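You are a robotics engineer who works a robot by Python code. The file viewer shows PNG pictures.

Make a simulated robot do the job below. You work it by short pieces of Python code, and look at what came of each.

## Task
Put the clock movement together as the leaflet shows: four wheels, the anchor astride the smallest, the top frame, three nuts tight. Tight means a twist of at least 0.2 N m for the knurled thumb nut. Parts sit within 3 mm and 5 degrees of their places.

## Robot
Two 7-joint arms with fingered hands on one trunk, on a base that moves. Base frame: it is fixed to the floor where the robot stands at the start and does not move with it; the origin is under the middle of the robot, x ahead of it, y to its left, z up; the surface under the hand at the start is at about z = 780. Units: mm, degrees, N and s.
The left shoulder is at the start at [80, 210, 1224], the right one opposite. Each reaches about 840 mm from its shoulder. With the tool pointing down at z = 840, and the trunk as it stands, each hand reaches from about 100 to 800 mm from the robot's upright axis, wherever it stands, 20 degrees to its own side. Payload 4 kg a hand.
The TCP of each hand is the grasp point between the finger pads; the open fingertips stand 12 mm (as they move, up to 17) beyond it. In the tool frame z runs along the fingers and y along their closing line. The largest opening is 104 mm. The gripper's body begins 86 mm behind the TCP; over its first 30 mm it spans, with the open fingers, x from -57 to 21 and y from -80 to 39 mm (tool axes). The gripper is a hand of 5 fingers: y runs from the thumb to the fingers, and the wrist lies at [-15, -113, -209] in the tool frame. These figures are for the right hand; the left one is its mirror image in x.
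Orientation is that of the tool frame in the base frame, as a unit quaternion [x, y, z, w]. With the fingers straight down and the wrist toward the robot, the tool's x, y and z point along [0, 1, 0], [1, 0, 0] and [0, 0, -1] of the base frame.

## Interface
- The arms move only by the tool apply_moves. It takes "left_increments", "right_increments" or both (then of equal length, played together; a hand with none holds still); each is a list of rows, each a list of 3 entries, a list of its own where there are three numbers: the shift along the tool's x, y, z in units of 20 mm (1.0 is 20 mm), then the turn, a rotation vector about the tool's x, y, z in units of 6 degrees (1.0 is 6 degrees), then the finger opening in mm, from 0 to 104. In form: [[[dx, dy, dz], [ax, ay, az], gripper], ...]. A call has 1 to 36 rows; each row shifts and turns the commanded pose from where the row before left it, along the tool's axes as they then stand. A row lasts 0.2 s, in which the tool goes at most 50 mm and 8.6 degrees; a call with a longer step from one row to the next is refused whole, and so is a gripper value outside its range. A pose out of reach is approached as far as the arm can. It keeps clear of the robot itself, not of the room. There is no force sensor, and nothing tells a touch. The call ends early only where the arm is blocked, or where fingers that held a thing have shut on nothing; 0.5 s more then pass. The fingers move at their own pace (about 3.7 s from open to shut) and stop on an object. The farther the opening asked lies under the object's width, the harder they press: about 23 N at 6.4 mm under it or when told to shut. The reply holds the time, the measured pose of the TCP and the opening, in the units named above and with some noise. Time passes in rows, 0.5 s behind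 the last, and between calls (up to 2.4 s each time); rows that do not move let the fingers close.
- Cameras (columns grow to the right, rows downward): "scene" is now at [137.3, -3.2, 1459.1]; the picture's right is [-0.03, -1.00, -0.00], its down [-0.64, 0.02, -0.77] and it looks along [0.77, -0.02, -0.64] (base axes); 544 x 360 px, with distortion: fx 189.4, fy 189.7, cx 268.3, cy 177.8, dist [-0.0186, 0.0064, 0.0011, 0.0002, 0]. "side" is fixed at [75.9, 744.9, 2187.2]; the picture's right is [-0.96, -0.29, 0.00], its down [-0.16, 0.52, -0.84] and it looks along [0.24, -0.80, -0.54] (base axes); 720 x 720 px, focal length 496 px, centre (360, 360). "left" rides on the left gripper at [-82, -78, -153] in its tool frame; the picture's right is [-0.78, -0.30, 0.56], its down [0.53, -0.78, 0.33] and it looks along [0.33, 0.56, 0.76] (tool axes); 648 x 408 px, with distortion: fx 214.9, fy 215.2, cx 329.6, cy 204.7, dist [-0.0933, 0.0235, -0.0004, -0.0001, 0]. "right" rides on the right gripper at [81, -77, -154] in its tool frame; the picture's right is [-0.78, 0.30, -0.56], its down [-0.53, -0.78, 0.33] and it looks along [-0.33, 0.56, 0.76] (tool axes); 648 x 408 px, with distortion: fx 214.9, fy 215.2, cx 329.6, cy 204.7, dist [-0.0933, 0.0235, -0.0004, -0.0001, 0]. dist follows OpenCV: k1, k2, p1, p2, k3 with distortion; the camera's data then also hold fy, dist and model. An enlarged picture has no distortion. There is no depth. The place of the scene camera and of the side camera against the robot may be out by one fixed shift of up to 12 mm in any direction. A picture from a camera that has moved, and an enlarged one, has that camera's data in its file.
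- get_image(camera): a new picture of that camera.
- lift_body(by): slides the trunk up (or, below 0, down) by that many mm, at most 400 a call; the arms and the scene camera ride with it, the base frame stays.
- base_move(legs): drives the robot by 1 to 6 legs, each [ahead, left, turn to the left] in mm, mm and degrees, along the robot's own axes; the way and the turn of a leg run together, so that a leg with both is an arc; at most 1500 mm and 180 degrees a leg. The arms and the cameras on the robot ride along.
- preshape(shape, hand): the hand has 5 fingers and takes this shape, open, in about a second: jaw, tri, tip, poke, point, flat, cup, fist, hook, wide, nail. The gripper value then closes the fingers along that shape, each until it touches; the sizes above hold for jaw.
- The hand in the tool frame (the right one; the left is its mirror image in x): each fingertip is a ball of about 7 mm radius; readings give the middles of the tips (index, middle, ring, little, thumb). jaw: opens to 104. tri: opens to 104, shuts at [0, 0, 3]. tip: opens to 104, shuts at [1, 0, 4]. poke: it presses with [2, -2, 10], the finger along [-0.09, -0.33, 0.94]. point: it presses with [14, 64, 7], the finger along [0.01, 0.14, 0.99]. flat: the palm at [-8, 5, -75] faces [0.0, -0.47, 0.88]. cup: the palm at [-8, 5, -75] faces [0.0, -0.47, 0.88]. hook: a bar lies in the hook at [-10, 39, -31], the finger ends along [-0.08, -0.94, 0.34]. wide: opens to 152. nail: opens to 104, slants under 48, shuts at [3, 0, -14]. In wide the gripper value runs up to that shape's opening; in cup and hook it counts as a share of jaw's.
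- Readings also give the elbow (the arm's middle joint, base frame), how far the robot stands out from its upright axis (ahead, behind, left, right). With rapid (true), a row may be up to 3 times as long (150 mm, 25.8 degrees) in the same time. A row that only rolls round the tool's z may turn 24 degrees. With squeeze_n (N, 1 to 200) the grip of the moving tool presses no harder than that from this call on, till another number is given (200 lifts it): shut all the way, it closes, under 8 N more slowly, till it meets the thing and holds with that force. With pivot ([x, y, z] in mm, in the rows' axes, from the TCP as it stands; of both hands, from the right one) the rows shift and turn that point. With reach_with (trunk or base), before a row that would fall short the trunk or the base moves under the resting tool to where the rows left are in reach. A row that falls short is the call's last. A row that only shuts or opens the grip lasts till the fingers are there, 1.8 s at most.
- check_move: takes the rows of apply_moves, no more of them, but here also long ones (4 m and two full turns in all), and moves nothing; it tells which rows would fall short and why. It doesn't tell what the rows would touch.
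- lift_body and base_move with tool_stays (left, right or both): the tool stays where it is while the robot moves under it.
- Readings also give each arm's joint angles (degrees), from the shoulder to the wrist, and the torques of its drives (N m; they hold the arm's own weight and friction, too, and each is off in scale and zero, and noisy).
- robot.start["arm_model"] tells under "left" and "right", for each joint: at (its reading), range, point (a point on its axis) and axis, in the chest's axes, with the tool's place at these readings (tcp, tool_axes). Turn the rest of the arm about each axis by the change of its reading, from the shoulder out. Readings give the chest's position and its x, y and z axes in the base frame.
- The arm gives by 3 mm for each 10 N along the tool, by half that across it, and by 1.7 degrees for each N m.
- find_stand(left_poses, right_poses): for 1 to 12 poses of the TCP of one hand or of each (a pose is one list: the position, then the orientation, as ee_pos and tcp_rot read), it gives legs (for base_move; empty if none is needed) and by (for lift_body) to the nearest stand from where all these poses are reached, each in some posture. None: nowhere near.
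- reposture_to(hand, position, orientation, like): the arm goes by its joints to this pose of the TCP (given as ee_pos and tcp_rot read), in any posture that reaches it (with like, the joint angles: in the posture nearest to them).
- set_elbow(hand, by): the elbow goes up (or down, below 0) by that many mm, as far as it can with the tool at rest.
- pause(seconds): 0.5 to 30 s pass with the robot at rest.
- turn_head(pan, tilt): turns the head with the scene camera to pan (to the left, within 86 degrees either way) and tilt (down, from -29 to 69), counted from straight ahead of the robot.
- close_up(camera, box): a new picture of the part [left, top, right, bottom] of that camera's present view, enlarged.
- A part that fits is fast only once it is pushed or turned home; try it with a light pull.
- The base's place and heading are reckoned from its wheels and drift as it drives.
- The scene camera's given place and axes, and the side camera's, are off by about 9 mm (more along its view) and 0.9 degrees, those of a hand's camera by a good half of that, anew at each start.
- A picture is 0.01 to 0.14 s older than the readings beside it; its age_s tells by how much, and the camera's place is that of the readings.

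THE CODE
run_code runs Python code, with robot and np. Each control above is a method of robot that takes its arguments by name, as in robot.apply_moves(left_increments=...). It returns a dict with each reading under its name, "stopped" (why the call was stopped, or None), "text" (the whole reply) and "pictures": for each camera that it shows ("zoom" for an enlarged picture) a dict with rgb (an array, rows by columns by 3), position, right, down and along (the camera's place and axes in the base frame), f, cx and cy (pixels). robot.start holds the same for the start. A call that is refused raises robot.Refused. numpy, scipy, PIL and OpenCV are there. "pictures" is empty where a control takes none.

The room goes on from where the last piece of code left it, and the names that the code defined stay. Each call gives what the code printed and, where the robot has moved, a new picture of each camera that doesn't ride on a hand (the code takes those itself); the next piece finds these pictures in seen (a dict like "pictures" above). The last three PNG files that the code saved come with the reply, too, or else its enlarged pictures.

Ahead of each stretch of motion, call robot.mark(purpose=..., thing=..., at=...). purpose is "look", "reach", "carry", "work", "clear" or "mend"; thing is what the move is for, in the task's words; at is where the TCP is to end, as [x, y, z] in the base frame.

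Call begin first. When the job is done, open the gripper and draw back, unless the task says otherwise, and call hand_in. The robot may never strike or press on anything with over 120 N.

Request:
begin()

```text
The code runs in /workdir/runs/start0.
clock: 0.0
left_ee_pos: [394.8, 164.5, 995.7]
left_tcp_rot: [0.707, 0.708, -0.001, -0.001]
left_opening: 103.9
left_shape: jaw
left_fingertips: [[-6.3, 58.1, 3.3], [11.6, 59.6, 3.7], [28.5, 59.3, -1.0], [42.8, 56.8, -18.7], [0.1, -59.2, 1.4]]
left_joint angles: [-5.4, 18.1, -3.4, 133.1, -4.8, -114.3, 5.6]
left_joint torques: [-0.14, 5.3, -0.69, 2.72, -0.06, 0.8, 0.0]
left_elbow: [153.8, 205.8, 932.9]
right_ee_pos: [527.6, -251.2, 980.4]
right_tcp_rot: [0.707, 0.707, 0.0, 0.001]
right_opening: 103.5
right_shape: jaw
right_fingertips: [[6.2, 58.0, 3.0], [-10.1, 59.1, 4.4], [-28.6, 59.4, -0.4], [-43.7, 56.6, -18.9], [0.6, -59.3, 1.7]]
right_joint angles: [5.1, 32.2, 5.7, 104.2, 3.6, -99.7, -9.1]
right_joint torques: [-0.09, 10.3, 0.51, 5.83, 0.11, 0.93, -0.07]
right_elbow: [222.0, -220.6, 958.5]
trunk travel left (down, up): [-599.0, 241.0]
robot x, y, heading: [-1.8, -0.4, 0.3]
stands out: [603.0, 270.0, 280.0, 313.0]
chest position: [2.7, 0.1, 1222.8]
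chest axes: [[1.0, 0.0, -0.0022], [0.0, 1.0, 0.0002], [0.0022, -0.0002, 1.0]]
head pan, tilt: [-1.6, 39.9]
at 0 s; pictures: scene, side
```

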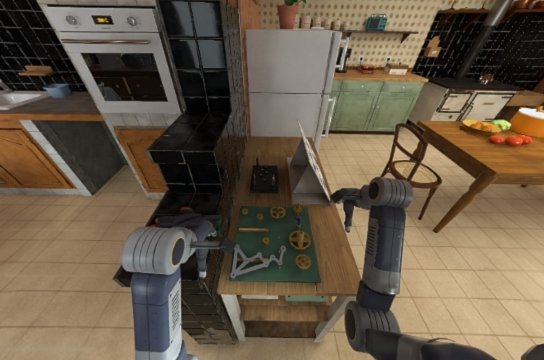

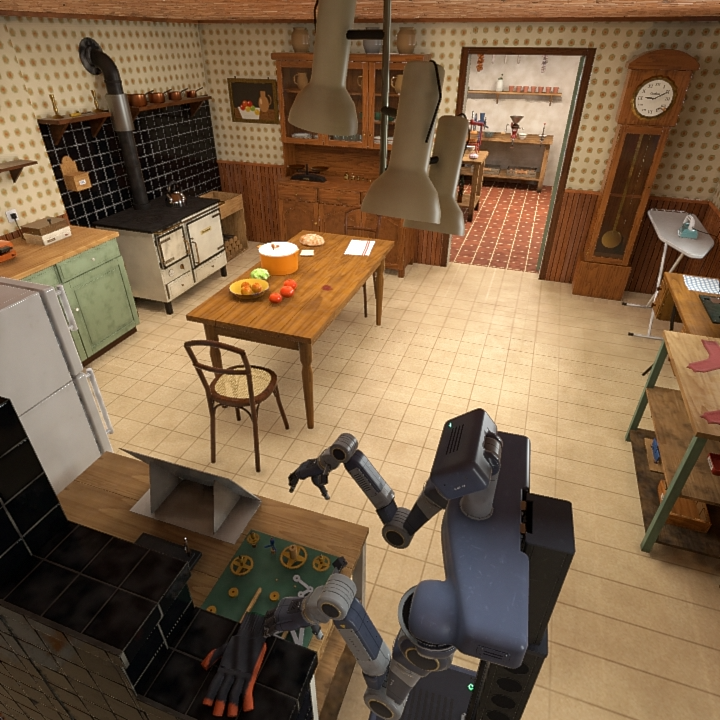

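```python
from PIL import Image
import json
print(robot.start.keys())
print(robot.start['arm_model'])
def save(p,name,scale=1):
    im=Image.fromarray(p['rgb'])
    if scale!=1: im=im.resize((int(im.width*scale),int(im.height*scale)),Image.LANCZOS)
    im.save(name)
r=robot.close_up(camera='scene',box=[220,195,330,290]); z1=r['pictures']['zoom']; print(r['text']); save(z1,'a.png')
r=robot.close_up(camera='scene',box=[235,115,345,210]); z2=r['pictures']['zoom']; save(z2,'b.png')
r=robot.close_up(camera='side',box=[120,440,360,680]); z3=r['pictures']['zoom']; save(z3,'c.png')
print({k:(v if k!='rgb' else v.shape) for k,v in z1.items()})
```

```text
dict_keys(['stopped', 'text', 'clock', 'left_ee_pos', 'left_tcp_rot', 'left_opening', 'left_shape', 'left_fingertips', 'left_joint angles', 'left_joint torques', 'left_elbow', 'right_ee_pos', 'right_tcp_rot', 'right_opening', 'right_shape', 'right_fingertips', 'right_joint angles', 'right_joint torques', 'right_elbow', 'trunk travel left (down, up)', 'robot x, y, heading', 'stands out', 'chest position', 'chest axes', 'head pan, tilt', 'pictures', 'arm_model'])
{'left': {'at': [-5.44, 18.05, -3.4, 133.11, -4.8, -114.34, 5.59], 'range': [[-107.0, 107.0], [-66.0, 124.0], [-147.0, 147.0], [2.0, 147.0], [-164.0, 164.0], [-115.0, 115.0], [-172.0, 172.0]], 'point': [[77.1, 210.2, 70.2], [77.3, 210.2, 0.2], [105.2, 207.6, -85.3], [151.7, 204.4, -291.0], [179.7, 198.3, -197.3], [276.2, 180.3, -18.4], [318.5, 180.2, -74.2]], 'axis': [[-0.0022, 0.0002, 1.0], [-0.0948, -0.9955, 0.0], [-0.3106, 0.0295, 0.9501], [-0.1507, -0.9884, -0.0185], [-0.473, 0.0886, -0.8766], [-0.0776, -0.9953, -0.0587], [-0.6046, 0.0002, 0.7965]], 'slides': [False, False, False, False, False, False, False], 'tcp': [390.4, 165.2, -227.2], 'tool_axes': [[0.0, 1.0, -0.0002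], [1.0, 0.0, 0.0036], [0.0036, -0.0002, -1.0]]}, 'right': {'at': [5.08, 32.16, 5.68, 104.16, 3.59, -99.68, -9.09], 'range': [[-107.0, 107.0], [-66.0, 124.0], [-147.0, 147.0], [2.0, 147.0], [-164.0, 164.0], [-115.0, 115.0], [-172.0, 172.0]], 'point': [[77.1, -209.8, 70.3], [77.3, -209.8, 0.3], [125.2, -214.0, -75.8], [220.3, -220.5, -263.9], [270.7, -233.7, -180.8], [408.1, -265.6, -33.5], [450.4, -265.6, -89.2]], 'axis': [[0.0022, -0.0002, -1.0], [-0.0886, -0.9961, 0.0], [0.5321, -0.0473, -0.8453], [-0.1715, -0.9838, -0.0529], [0.6738, -0.1562, 0.7222], [-0.1261, -0.9874, -0.0959], [0.6044, 0.0002, -0.7967]], 'slides': [False, False, False, False, False, False, False], 'tcp': [522.3, -250.5, -242.3], 'tool_axes': [[0.0002, 1.0, 0.0004], [1.0, -0.0002, 0.0033], [0.0033, 0.0004, -1.0]]}}
3.76 times; it has an f, cx and cy of its own
{'position': array([ 137.3,   -3.2, 1459.1]), 'right': array([-2.840e-02, -9.996e-01, -1.000e-04]), 'down': array([-0.6426,  0.0183, -0.766 ]), 'along': array([ 0.7656, -0.0216, -0.6429]), 'f': 711.2, 'cx': 246.6, 'cy': -64.6, 'age_s': 0.044, 'rgb': (358, 544, 3)}
at 0 s; pictures: a.png, b.png, c.png
```

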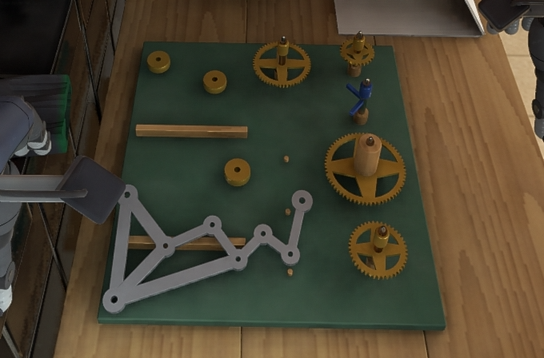

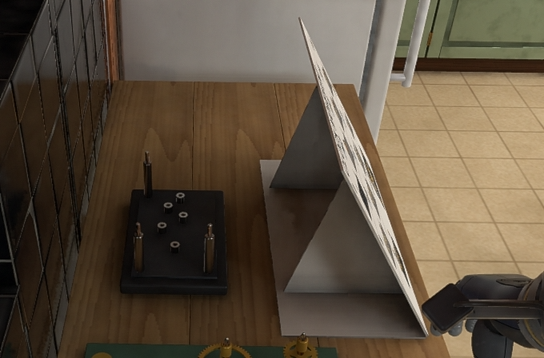

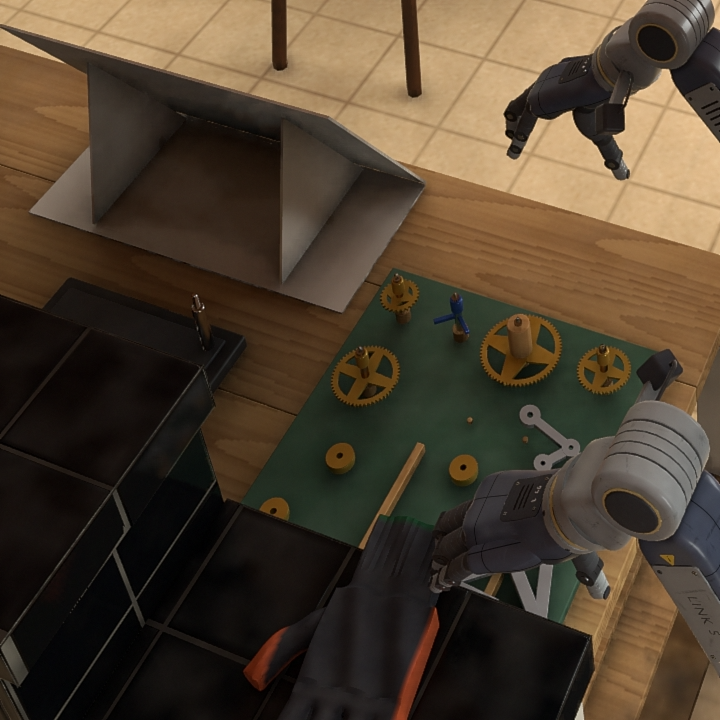

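```python
r=robot.get_image(camera='right'); pr=r['pictures']['right']; save(pr,'a.png',2)
r=robot.get_image(camera='left'); pl=r['pictures']['left']; save(pl,'b.png',2)
print({k:(v if k!='rgb' else v.shape) for k,v in pr.items()})
print({k:(v if k!='rgb' else v.shape) for k,v in pl.items()})
print({k:(v if k!='rgb' else v.shape) for k,v in robot.start['pictures']['scene'].items()})
```

```text
{'position': array([ 450.3, -169.1, 1134.2]), 'right': array([ 0.2943, -0.7774,  0.5558]), 'down': array([-0.7774, -0.5331, -0.3339]), 'along': array([ 0.5559, -0.3338, -0.7612]), 'f': 214.9, 'cx': 329.6, 'cy': 204.7, 'fy': 215.2, 'dist': array([-0.0933,  0.0235, -0.0004, -0.0001,  0.    ]), 'model': 'radial', 'age_s': 0.055, 'rgb': (408, 648, 3)}
{'position': array([ 316.7,   81. , 1147. ]), 'right': array([-0.2964, -0.7766, -0.5558]), 'down': array([-0.7775,  0.5343, -0.3318]), 'along': array([ 0.5546,  0.3338, -0.7622]), 'f': 214.9, 'cx': 329.6, 'cy': 204.7, 'fy': 215.2, 'dist': array([-0.0933,  0.0235, -0.0004, -0.0001,  0.    ]), 'model': 'radial', 'age_s': 0.048, 'rgb': (408, 648, 3)}
{'position': array([ 137.3,   -3.2, 1459.1]), 'right': array([-2.840e-02, -9.996e-01, -1.000e-04]), 'down': array([-0.6426,  0.0183, -0.766 ]), 'along': array([ 0.7656, -0.0216, -0.6429]), 'f': 189.4, 'cx': 268.3, 'cy': 177.8, 'fy': 189.7, 'dist': array([-0.0186,  0.0064,  0.0011,  0.0002,  0.    ]), 'model': 'radial', 'age_s': 0.044, 'rgb': (360, 544, 3)}
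at 0 s; pictures: a.png, b.png
```

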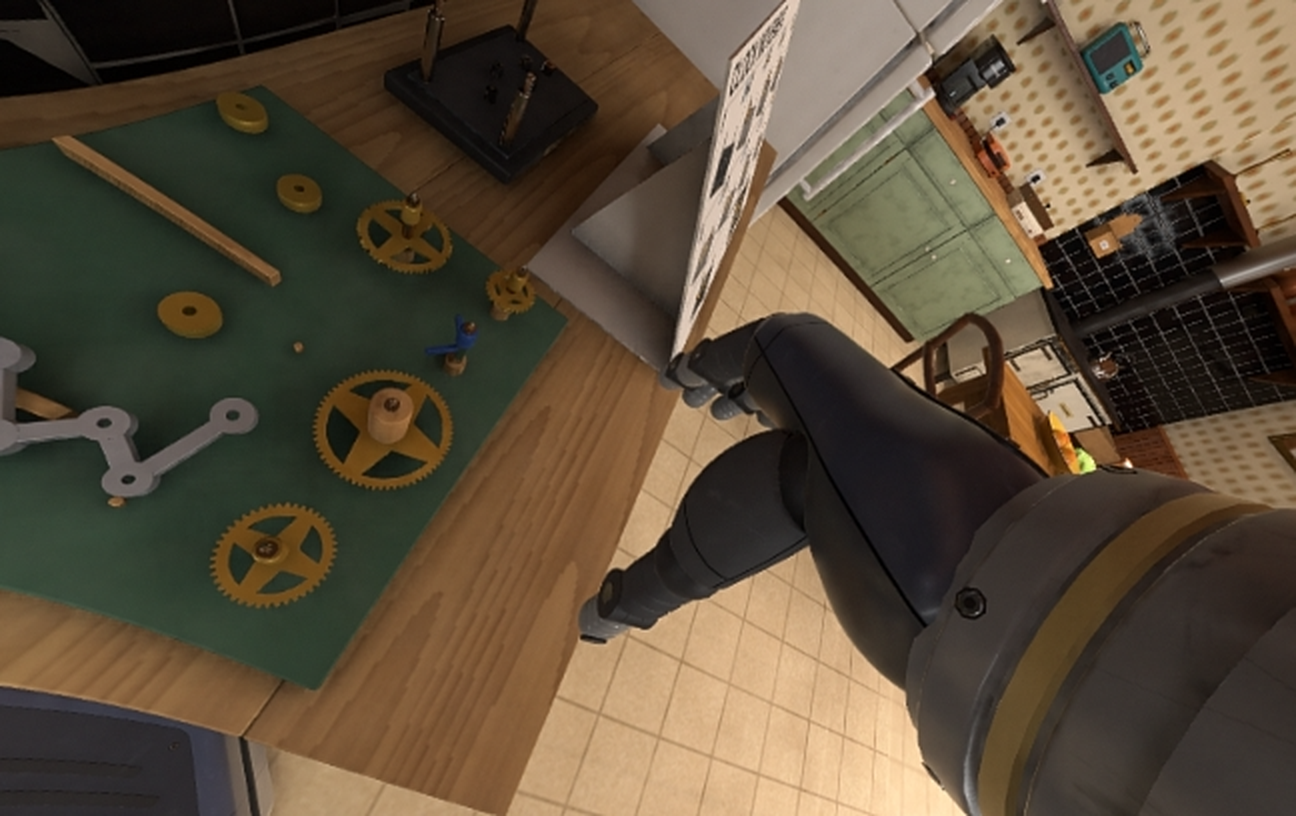

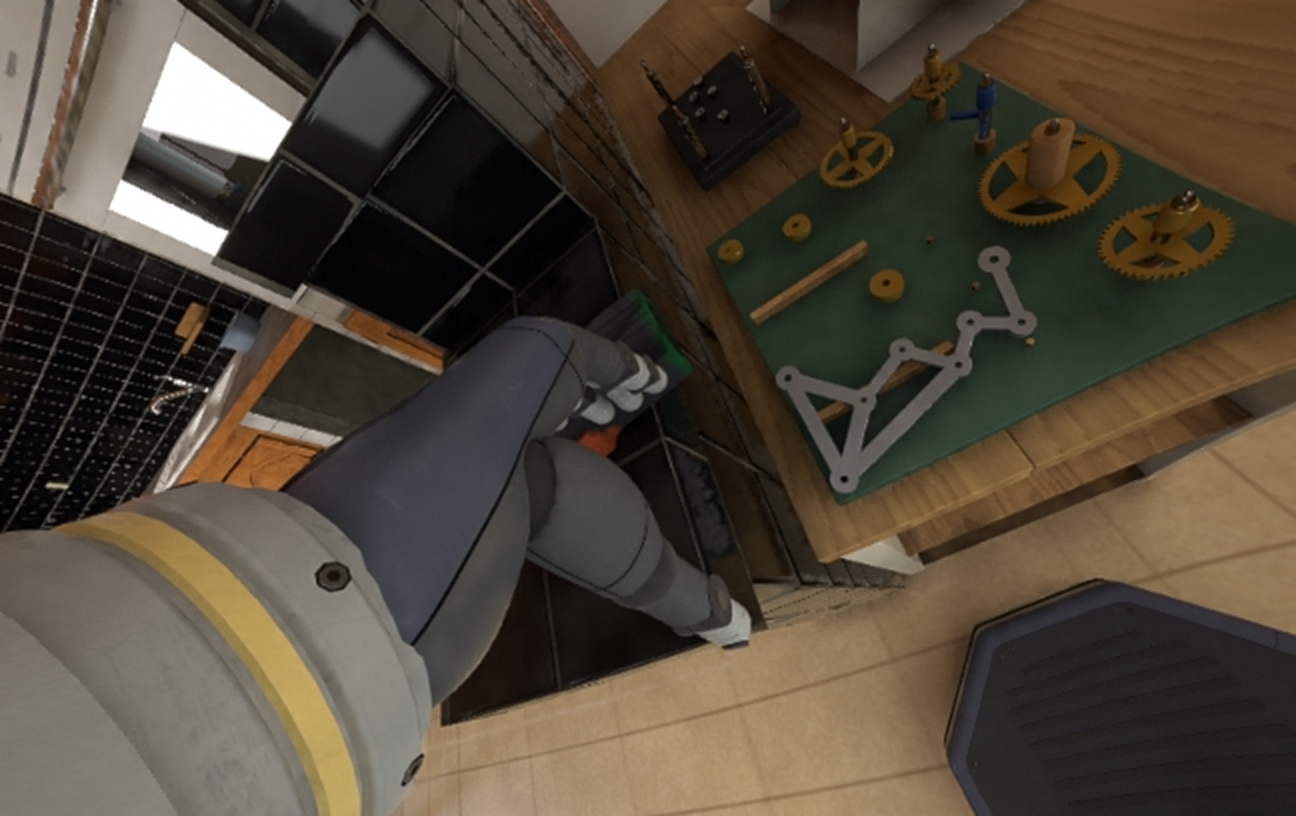

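```python
import cv2
from scipy.spatial.transform import Rotation as Rot
np.set_printoptions(precision=2,suppress=True,linewidth=160)
def camR(p): return np.array([p['right'],p['down'],p['along']]).T
def ray(p,u,v):
    if 'dist' in p and p.get('dist') is not None:
        K=np.array([[p['f'],0,p['cx']],[0,p.get('fy',p['f']),p['cy']],[0,0,1.]])
        xy=cv2.undistortPointsIter(np.array([[[u,v]]],float),K,np.array(p['dist']),None,None,(3,100,1e-9))[0,0]
    else:
        xy=[(u-p['cx'])/p['f'],(v-p['cy'])/p.get('fy',p['f'])]
    d=camR(p)@np.array([xy[0],xy[1],1.]); return np.array(p['position'],float),d/np.linalg.norm(d)
def onz(p,u,v,z):
    o,d=ray(p,u,v); return o+d*(z-o[2])/d[2]
def proj(p,X):
    X=np.atleast_2d(np.array(X,float)); c=(X-p['position'])@camR(p)
    K=np.array([[p['f'],0,p['cx']],[0,p.get('fy',p['f']),p['cy']],[0,0,1.]])
    d=np.array(p['dist']) if p.get('dist') is not None else np.zeros(5)
    return cv2.projectPoints(c,np.zeros(3),np.zeros(3),K,d)[0][:,0].squeeze()
def tri(obs):
    A=np.zeros((3,3));b=np.zeros(3);rs=[]
    for p,u,v in obs:
        o,d=ray(p,u,v);M=np.eye(3)-np.outer(d,d);A+=M;b+=M@o;rs.append((o,M))
    X=np.linalg.solve(A,b); return X,np.array([np.linalg.norm(M@(X-o)) for o,M in rs])
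sc0=robot.start['pictures']['scene']
print('mat corners',[onz(z1,*q,785) for q in [(143,41),(396,45),(445,325),(97,320)]])
print('table',[onz(sc0,*q,780) for q in [(219,293),(358,295),(246,137),(308,137)]])
print('leaflet base',[onz(z2,*q,780) for q in [(280,336),(428,336),(261,161)]])
print('leaflet top far',tri([(z2,299,17),(z3,0,27)]))
print('leaflet top near',tri([(z2,343,174),(z3,331,117)]))
print('leaflet bottom near',tri([(z2,428,336),(z3,424,184),(pr,672/2,357/2)]))
print('pillar right top',tri([(z2,210,225),(pr,531/2,74/2),(pl,742/2,48/2),(z3,196,295)]))
print('great top',tri([(z1,371,141),(pr,393/2,404/2),(pl,1055/2,122/2)]))
print('nut',tri([(z1,237,169),(pr,188/2,312/2),(pl,886/2,285/2)]))
r=robot.close_up(camera='right',box=[320,0,420,190]); save(r['pictures']['zoom'],'a.png',2)
r=robot.close_up(camera='scene',box=[240,150,290,200]); zb=r['pictures']['zoom'];save(zb,'b.png',2)
r=robot.close_up(camera='scene',box=[262,200,322,275]); zc=r['pictures']['zoom'];save(zc,'c.png',2)
```

```text
mat corners [array([738.08, 109.71, 785.  ]), array([ 722.5 , -205.85,  785.  ]), array([ 394.66, -187.45,  785.  ]), array([407.72, 123.42, 785.  ])]
table [array([370.24, 150.53, 780.  ]), array([ 351.18, -298.73,  780.  ]), array([1426.97,  128.06,  780.  ]), array([1414.  , -337.91,  780.  ])]
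leaflet base [array([ 747.27, -135.34,  780.  ]), array([ 741.9 , -323.58,  780.  ]), array([1143.88, -152.83,  780.  ])]
leaflet top far (array([1212.08, -211.77, 1012.39]), array([10.05, 10.05]))
leaflet top near (array([ 784.39, -197.37, 1012.42]), array([9.72, 9.72]))
leaflet bottom near (array([ 760.32, -319.83,  787.02]), array([19.33,  8.06, 14.58]))
pillar right top (array([864.78, -48.15, 883.39]), array([11.68, 11.72, 10.57, 14.  ]))
great top (array([ 531.89, -132.39,  871.21]), array([3.21, 7.89, 4.73]))
nut (array([535.76,  -2.95, 818.99]), array([2.1 , 7.62, 5.95]))
at 0 s; pictures: a.png, b.png, c.png
```

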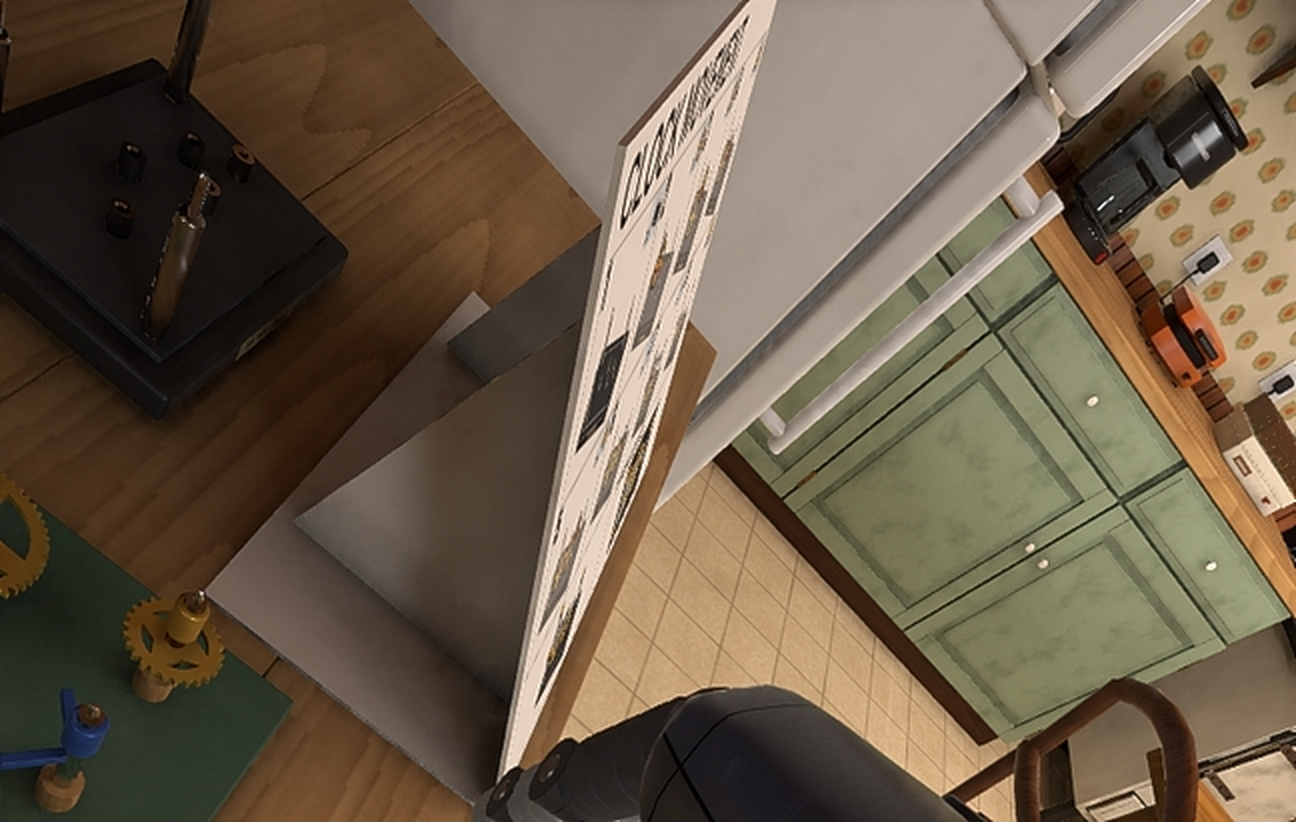

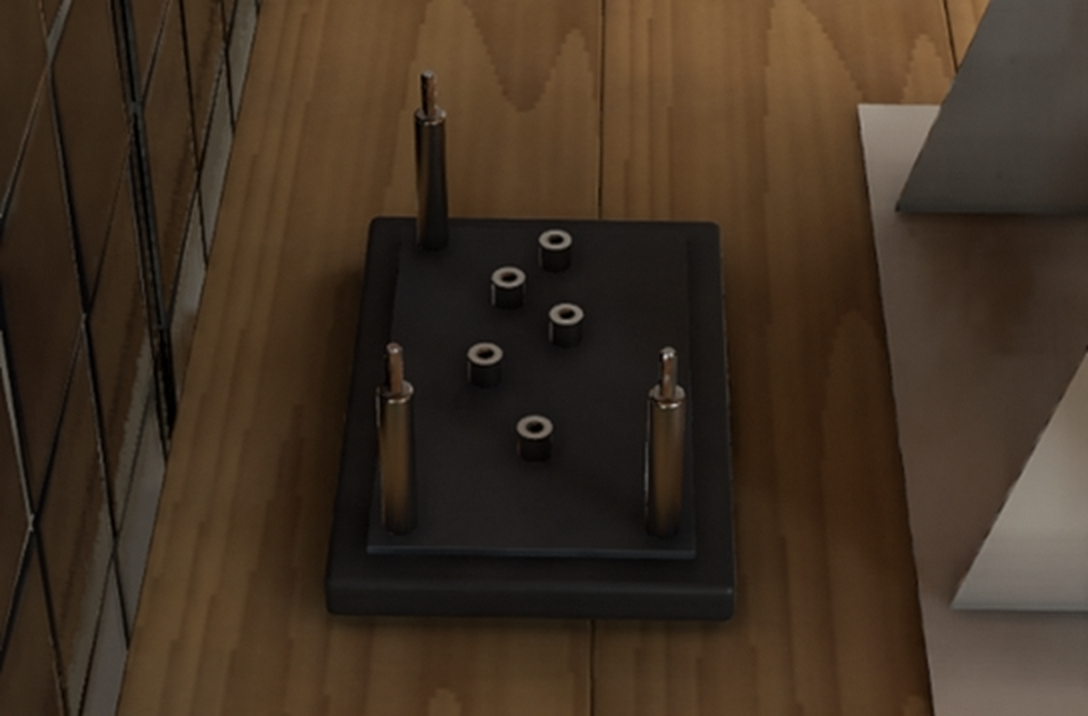

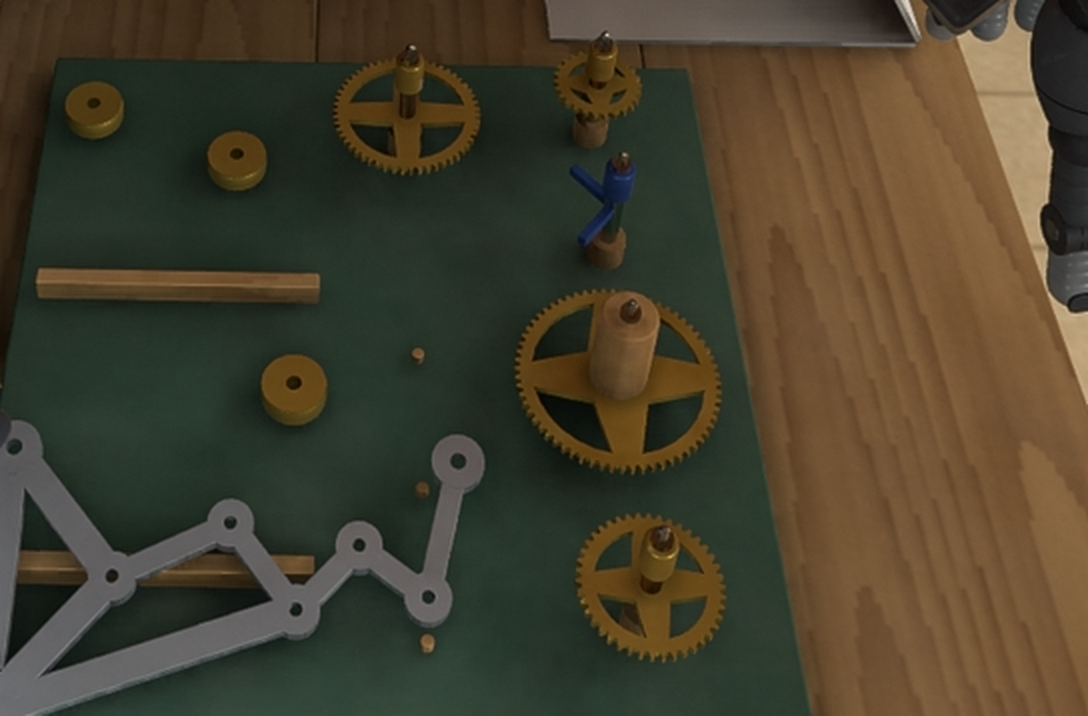

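```python
sd0=robot.start['pictures']['side']
print('chair feet side',[onz(sd0,*q,0) for q in [(213,462),(258,470),(288,431)]])
print('chair feet scene',[onz(sc0,*q,0) for q in [(419,218)]])
print('dining leg',onz(sd0,310,427,0),onz(sc0,451,220,0))
print('robot base outline (left cam, z=200/300)',[onz(pl,q[0]/2,q[1]/2,z) for z in (200,300) for q in [(1105,580),(975,620),(945,750)]])
print('table corner',onz(pr,507/2,812/2,780),onz(pr,0,688/2,780),onz(pl,820/2,563/2,780),onz(pr,775/2,150/2,780))
print('stove low step corner',tri([(sd0,317,655),(pl,760/2,625/2)]))
print('stove mid step corner',tri([(sd0,187,562),(sc0,213,152)]))
zl={}
for n,c,b in [('Lbase','left',[305,10,413,100]),('Lw','left',[440,10,570,120]),('Lfr','left',[380,110,540,260]),('Rw','right',[165,85,285,200]),('Rbase','right',[185,0,310,100]),('Sfr','scene',[225,235,290,285])]:
    zl[n]=robot.close_up(camera=c,box=b)['pictures']['zoom']
save(zl['Lw'],'a.png',2);save(zl['Lfr'],'b.png',2);save(zl['Rw'],'c.png',2)
```

```text
chair feet side [array([ 1580.61, -1126.75,     0.  ]), array([ 1284.37, -1144.73,     0.  ]), array([ 1253.89, -1524.95,     0.  ])]
chair feet scene [array([ 1233.86, -1487.53,     0.  ])]
dining leg [ 1128.6  -1604.68     0.  ] [ 1201.44 -1781.33     0.  ]
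robot base outline (left cam, z=200/300) [array([ 242.59, -113.82,  200.  ]), array([257.64,  83.22, 200.  ]), array([101.16, 232.54, 200.  ]), array([250.41, -93.24, 300.  ]), array([263.88,  82.99, 300.  ]), array([123.92, 216.53, 300.  ])]
table corner [ 356.94 -324.54  780.  ] [364.18 -63.25 780.  ] [368.99 158.44 780.  ] [1456.2  -363.64  780.  ]
stove low step corner (array([345.14, 172.85, 920.88]), array([11.18, 11.18]))
stove mid step corner (array([ 681.93,  161.1 , 1126.12]), array([7.51, 7.51]))
at 0 s; pictures: a.png, b.png, c.png
```

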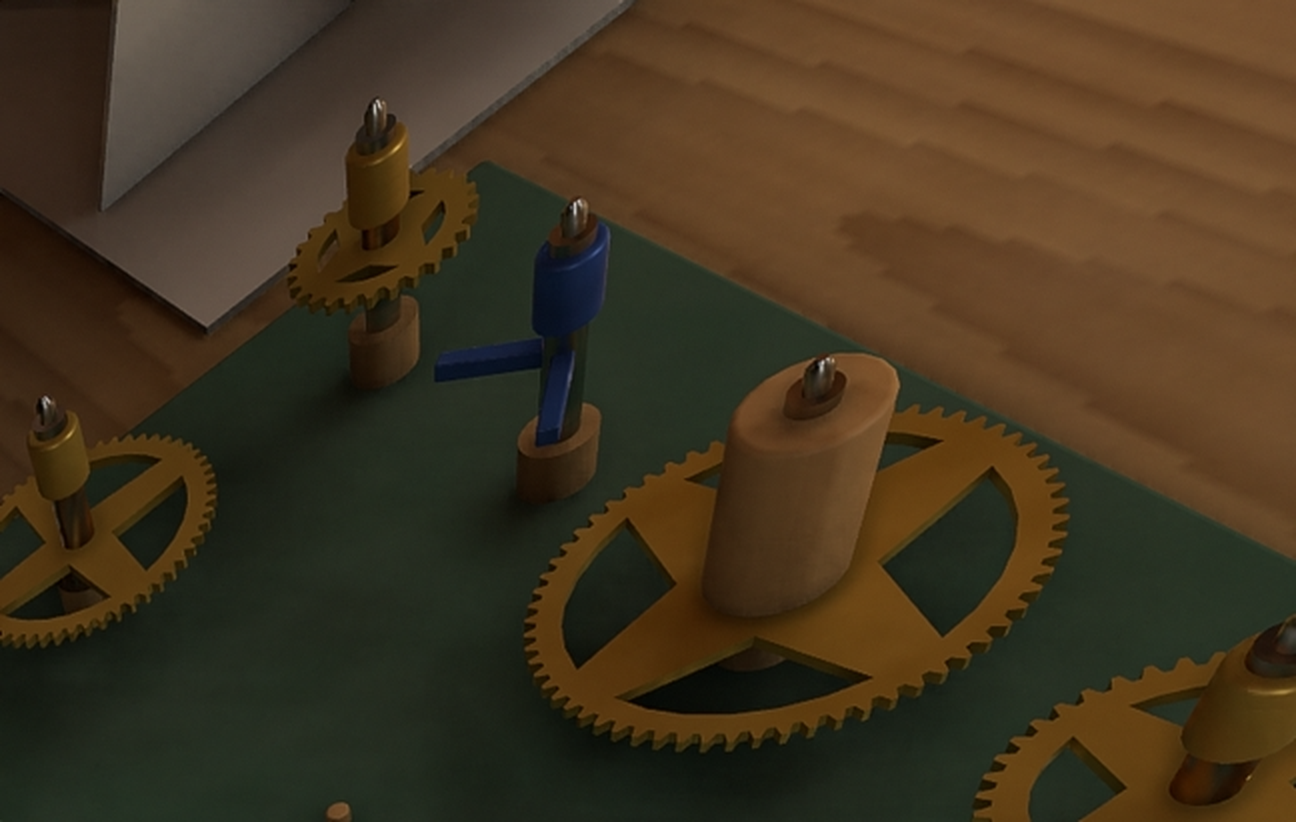

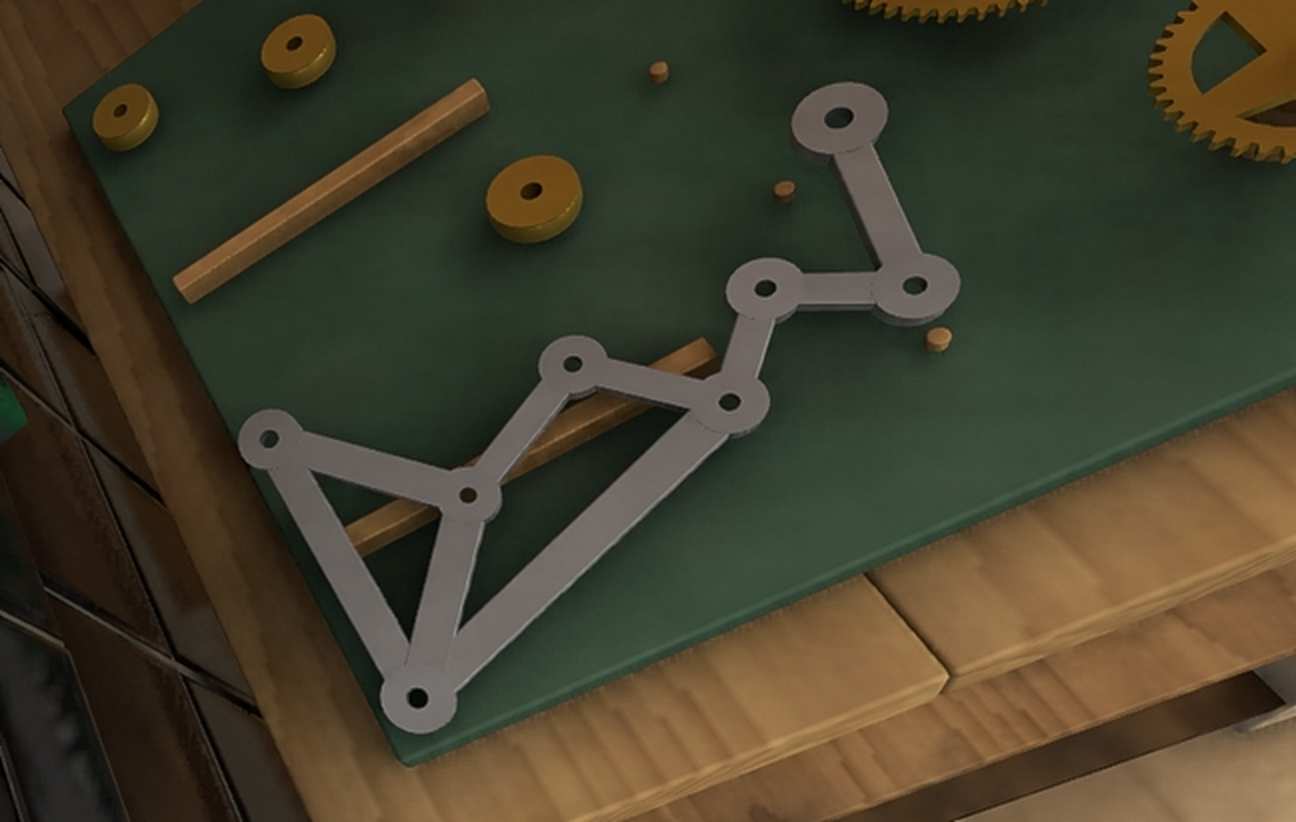

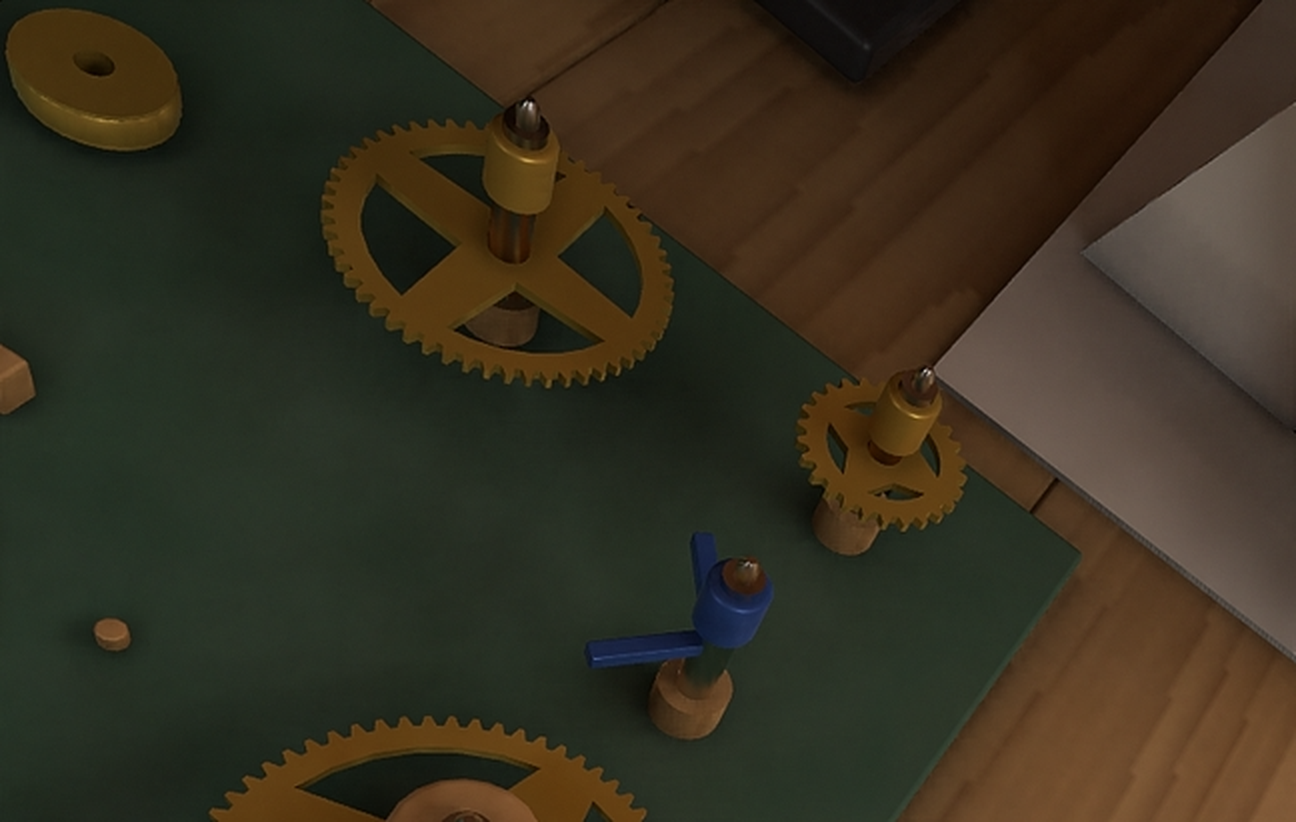

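```python
from scipy.optimize import least_squares
AM=robot.start['arm_model']
def fk(hand,q):
    m=AM[hand];R=np.eye(3);t=np.zeros(3);pts=[]
    for i in range(7):
        a=np.array(m['axis'][i]);a/=np.linalg.norm(a);p=np.array(m['point'][i])
        pts.append(R@p+t)
        Ri=Rot.from_rotvec(a*np.radians(q[i]-m['at'][i])).as_matrix()
        t=R@(p-Ri@p)+t;R=R@Ri
    return R@np.array(m['tcp'])+t,R@np.array(m['tool_axes']).T,np.array(pts)
def Rdown(psi):
    c,s=np.cos(np.radians(psi)),np.sin(np.radians(psi))
    return np.array([[-s,c,0],[c,s,0],[0,0,-1.]])
def Rz(a): return Rot.from_euler('z',a,degrees=True).as_matrix()
def ik(hand,P,R,chest,head,q0=None):
    Rc=Rz(head);Pc=Rc.T@(np.array(P)-chest);Rt=Rc.T@R
    m=AM[hand];lo,hi=np.array(m['range']).T
    q0=np.array([0,40,0,80,0,-70,0.]) if q0 is None else np.clip(q0,lo+.1,hi-.1)
    def f(q):
        p,r,_=fk(hand,q);return np.r_[p-Pc,200*Rot.from_matrix(r@Rt.T).as_rotvec(),0.003*q[2]]
    s=least_squares(f,q0,bounds=(lo,hi));p,r,pts=fk(hand,s.x)
    return s.x,np.linalg.norm(s.fun[:6]),pts@Rc.T+chest
T={'great':(535,-132,850),'w2':(680,-60,850),'w3':(455,-135,850),'esc':(680,-155,850),'frame':(460,30,800),'nut':(690,88,795),'p1':(860,-50,890),'p2':(865,50,890),'p3':(1020,40,890)}
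for st in [(820,-630,45,120),(780,-630,45,120)]:
    print(st)
    for n,P in T.items():
        out=[]
        for psi in range(-60,211,30):
            q,e,pts=ik('left',P,Rdown(psi),np.array([st[0],st[1],1223+st[3]]),st[2])
            out.append(f"{psi}:{int(pts[3][2])}/{int(q[5])}" if e<1 else '-')
        print(n,out)
```

```text
(820, -630, 45, 120)
great ['-60:1101/-114', '-30:1096/-114', '0:1074/-109', '30:1055/-99', '60:1044/-84', '90:1043/-65', '120:1048/-51', '150:1047/-59', '180:1042/-80', '210:1046/-98']
w2 ['-60:1105/-112', '-30:1087/-108', '0:1064/-99', '30:1047/-85', '60:1042/-68', '90:1045/-53', '120:1045/-57', '150:1042/-76', '180:1048/-95', '210:1065/-107']
w3 ['-', '-30:1140/-106', '0:1115/-104', '30:1083/-98', '60:1057/-86', '90:1044/-70', '120:1042/-55', '150:1042/-55', '180:1043/-71', '210:1051/-90']
esc ['-60:1073/-114', '-30:1050/-114', '0:1043/-106', '30:1043/-91', '60:1055/-71', '90:1072/-49', '120:1074/-52', '150:1057/-76', '180:1044/-97', '210:1043/-112']
frame ['-', '-', '-', '-', '60:1152/-54', '90:1084/-46', '120:1067/-37', '150:1072/-46', '180:1103/-61', '-']
nut ['-', '-', '-', '30:1145/-57', '60:1080/-48', '90:1063/-38', '120:1065/-44', '150:1088/-60', '-', '-']
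p1 ['-60:1110/-111', '-30:1081/-104', '0:1057/-91', '30:1045/-75', '60:1042/-61', '90:1042/-63', '120:1043/-79', '150:1054/-97', '180:1076/-110', '210:1106/-114']
p2 ['-', '-30:1198/-85', '0:1111/-83', '30:1074/-70', '60:1057/-59', '90:1055/-59', '120:1065/-72', '150:1093/-87', '180:1149/-95', '-']
p3 ['-', '-', '0:1133/-69', '30:1090/-58', '60:1076/-53', '90:1082/-61', '120:1113/-74', '-', '-', '-']
(780, -630, 45, 120)
great ['-60:1095/-114', '-30:1076/-114', '0:1062/-109', '30:1048/-97', '60:1042/-81', '90:1047/-62', '120:1054/-50', '150:1050/-62', '180:1043/-84', '210:1045/-102']
w2 ['-60:1100/-112', '-30:1081/-106', '0:1059/-97', '30:1045/-82', '60:1042/-64', '90:1046/-51', '120:1044/-60', '150:1042/-80', '180:1050/-98', '210:1068/-109']
w3 ['-60:1133/-109', '-30:1108/-111', '0:1090/-107', '30:1066/-99', '60:1048/-86', '90:1042/-68', '120:1044/-53', '150:1044/-56', '180:1042/-75', '210:1048/-94']
esc ['-60:1065/-114', '-30:1047/-114', '0:1042/-102', '30:1046/-86', '60:1061/-65', '90:1077/-46', '120:1072/-58', '150:1053/-83', '180:1043/-102', '210:1044/-114']
frame ['-', '-', '-', '-', '60:1107/-59', '90:1069/-46', '120:1059/-39', '150:1065/-50', '180:1093/-65', '-']
nut ['-', '-', '-', '30:1124/-57', '60:1075/-46', '90:1062/-38', '120:1066/-46', '150:1093/-62', '-', '-']
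p1 ['-60:1118/-108', '-30:1084/-100', '0:1059/-87', '30:1045/-72', '60:1042/-60', '90:1042/-65', '120:1047/-82', '150:1062/-99', '180:1089/-110', '210:1123/-114']
p2 ['-', '-', '0:1115/-79', '30:1076/-67', '60:1060/-57', '90:1059/-60', '120:1073/-73', '150:1108/-87', '180:1195/-89', '-']
p3 ['-', '-', '0:1154/-63', '30:1102/-55', '60:1088/-51', '90:1099/-60', '120:1144/-71', '-', '-', '-']
at 0 s; pictures: none, as the robot has not moved
```

```python
f1=robot.close_up(camera='scene',box=[240,10,380,160])['pictures']['zoom'];save(f1,'a.png',2)
f2=robot.close_up(camera='side',box=[0,260,260,520])['pictures']['zoom'];save(f2,'b.png',1.5)
print(onz(z2,355,84,780),onz(z2,113,82,780),onz(sd0,107,452,780),onz(sd0,366,528,780))
```

```text
[1411.44 -368.85  780.  ] [1433.62  113.83  780.  ] [1486.2  -386.35  780.  ] [ 375.34 -329.1   780.  ]
at 0 s; pictures: a.png, b.png
```

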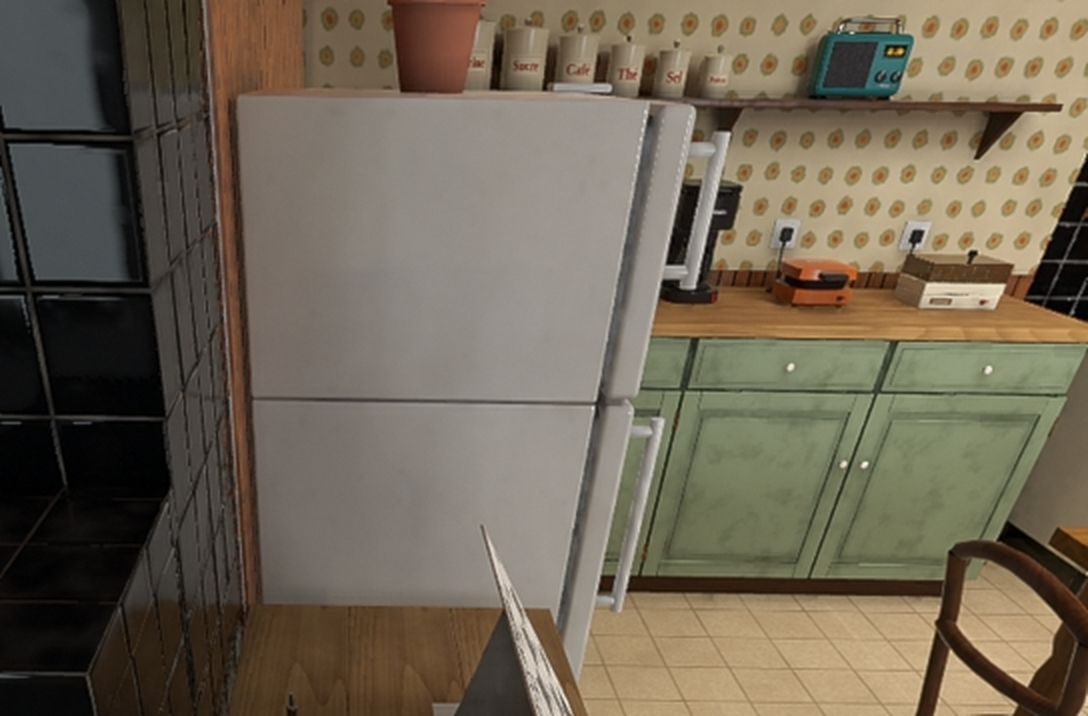

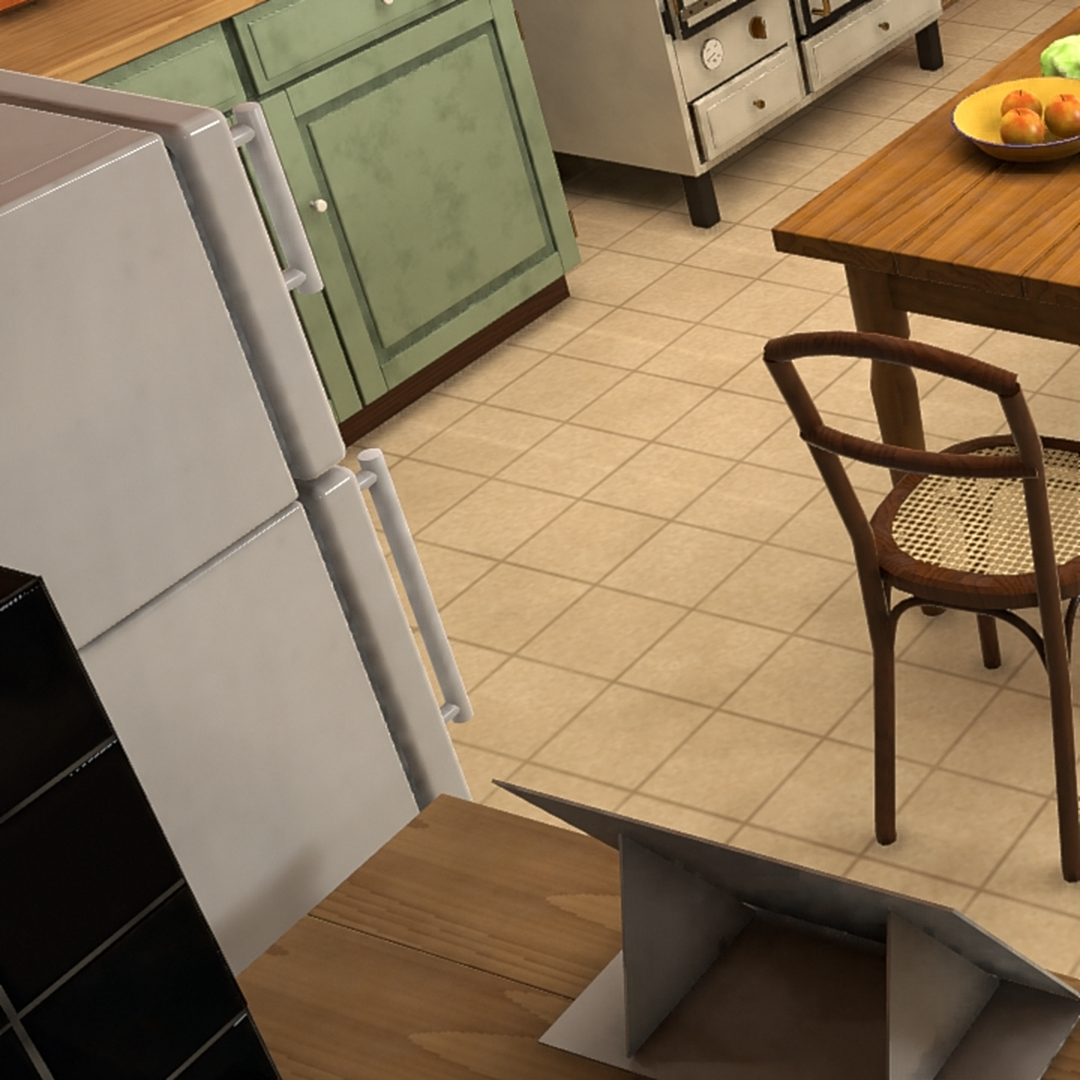

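```python
print('fridge',tri([(f1,647/2,102/2),(f2,160/1.5,135/1.5)]),tri([(f1,596/2,405/2),(f2,300/1.5,501/1.5)]))
def brief(r,h='left'):
    print('t',r['clock'],'stopped',r['stopped'],'pos',r[h+'_ee_pos'],'rot',r[h+'_tcp_rot'],'open',r[h+'_opening'],'q',r[h+'_joint angles'],'elbow',r[h+'_elbow'],'base',r['robot x, y, heading'],'chest',r['chest position'])
robot.mark(purpose='reach',thing='clock movement and leaflet',at=[395,165,1135])
r=robot.lift_body(by=140);brief(r)
robot.mark(purpose='reach',thing='clock movement and leaflet',at=[513,-334,1135])
r=robot.base_move(legs=[[15,-460,0],[203,-395,45]]);brief(r);print(r['text'])
```

```text
fridge (array([1635.19, -460.53, 1419.91]), array([15.7, 15.7])) (array([1633.74, -460.75, 1035.89]), array([15.49, 15.49]))
t 2.2 stopped None pos [395.1, 163.7, 1133.9] rot [0.707, 0.708, -0.001, -0.001] open 103.9 q [-5.4, 18.1, -3.4, 133.0, -4.8, -114.4, 5.6] elbow [153.2, 203.4, 1070.6] base [-1.8, -0.4, 0.3] chest [3.5, 0.1, 1363.2]
t 8.0 stopped None pos [506.5, -344.9, 1133.9] rot [0.389, 0.921, -0.001, 0.0] open 103.9 q [-5.4, 18.2, -3.4, 133.1, -4.8, -114.6, 5.6] elbow [308.7, -484.9, 1072.0] base [339.1, -740.8, 44.2] chest [341.4, -735.9, 1363.7]
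clock: 8.0
left_ee_pos: [506.5, -344.9, 1133.9]
left_tcp_rot: [0.389, 0.921, -0.001, 0.0]
left_opening: 103.9
left_shape: jaw
left_fingertips: [[-6.3, 58.1, 3.3], [11.6, 59.6, 3.7], [28.5, 59.3, -1.0], [42.8, 56.8, -18.7], [0.1, -59.2, 1.4]]
left_joint angles: [-5.4, 18.2, -3.4, 133.1, -4.8, -114.6, 5.6]
left_joint torques: [-0.06, 4.78, -0.76, 2.93, -0.11, 0.74, 0.0]
left_elbow: [308.7, -484.9, 1072.0]
right_ee_pos: [891.8, -549.7, 1118.8]
right_tcp_rot: [0.389, 0.921, -0.001, -0.002]
right_opening: 103.5
right_shape: jaw
right_fingertips: [[6.2, 58.0, 3.0], [-10.1, 59.1, 4.4], [-28.6, 59.4, -0.4], [-43.7, 56.6, -18.9], [0.6, -59.3, 1.7]]
right_joint angles: [5.0, 32.2, 5.9, 104.2, 3.5, -99.8, -9.2]
right_joint torques: [-0.02, 10.05, 0.45, 5.97, 0.15, 0.82, -0.05]
right_elbow: [651.9, -742.2, 1097.6]
trunk travel left (down, up): [-739.0, 101.0]
robot x, y, heading: [339.1, -740.8, 44.2]
stands out: [603.0, 270.0, 280.0, 314.0]
chest position: [341.4, -735.9, 1363.7]
chest axes: [[0.7171, 0.697, -0.0024], [-0.697, 0.7171, 0.0005], [0.0021, 0.0013, 1.0]]
head pan, tilt: [-1.6, 39.9]
at 8 s; pictures: scene, side
```

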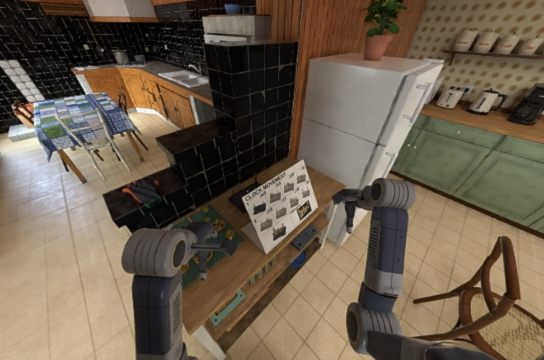

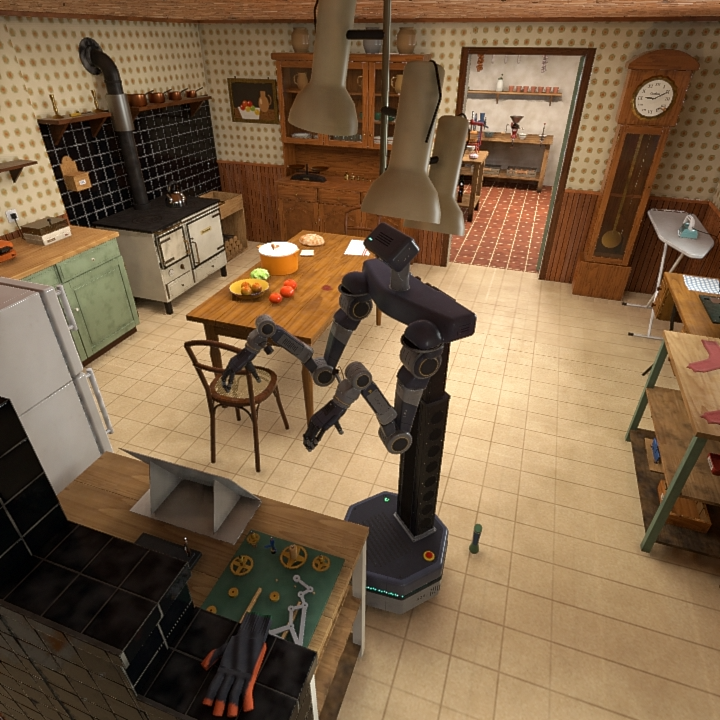

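```python
print(onz(seen['side'],475,550,0),onz(seen['side'],477,527,0))
g=robot.close_up(camera='side',box=[400,480,540,620])['pictures']['zoom'];save(g,'a.png',1)
lf=robot.close_up(camera='scene',box=[236,156,326,216])['pictures']['zoom'];save(lf,'b.png',2)
lf2=robot.close_up(camera='scene',box=[236,196,326,256])['pictures']['zoom'];save(lf2,'c.png',2)
sc1=seen['scene']
print('table edge',[onz(sc1,*q,780) for q in [(190,335),(335,199)]])
```

```text
[ -28.85 -953.39    0.  ] [  -24.92 -1100.45     0.  ]
table edge [array([ 367.24, -349.17,  780.  ]), array([1282.47, -408.83,  780.  ])]
at 8 s; pictures: a.png, b.png, c.png
```

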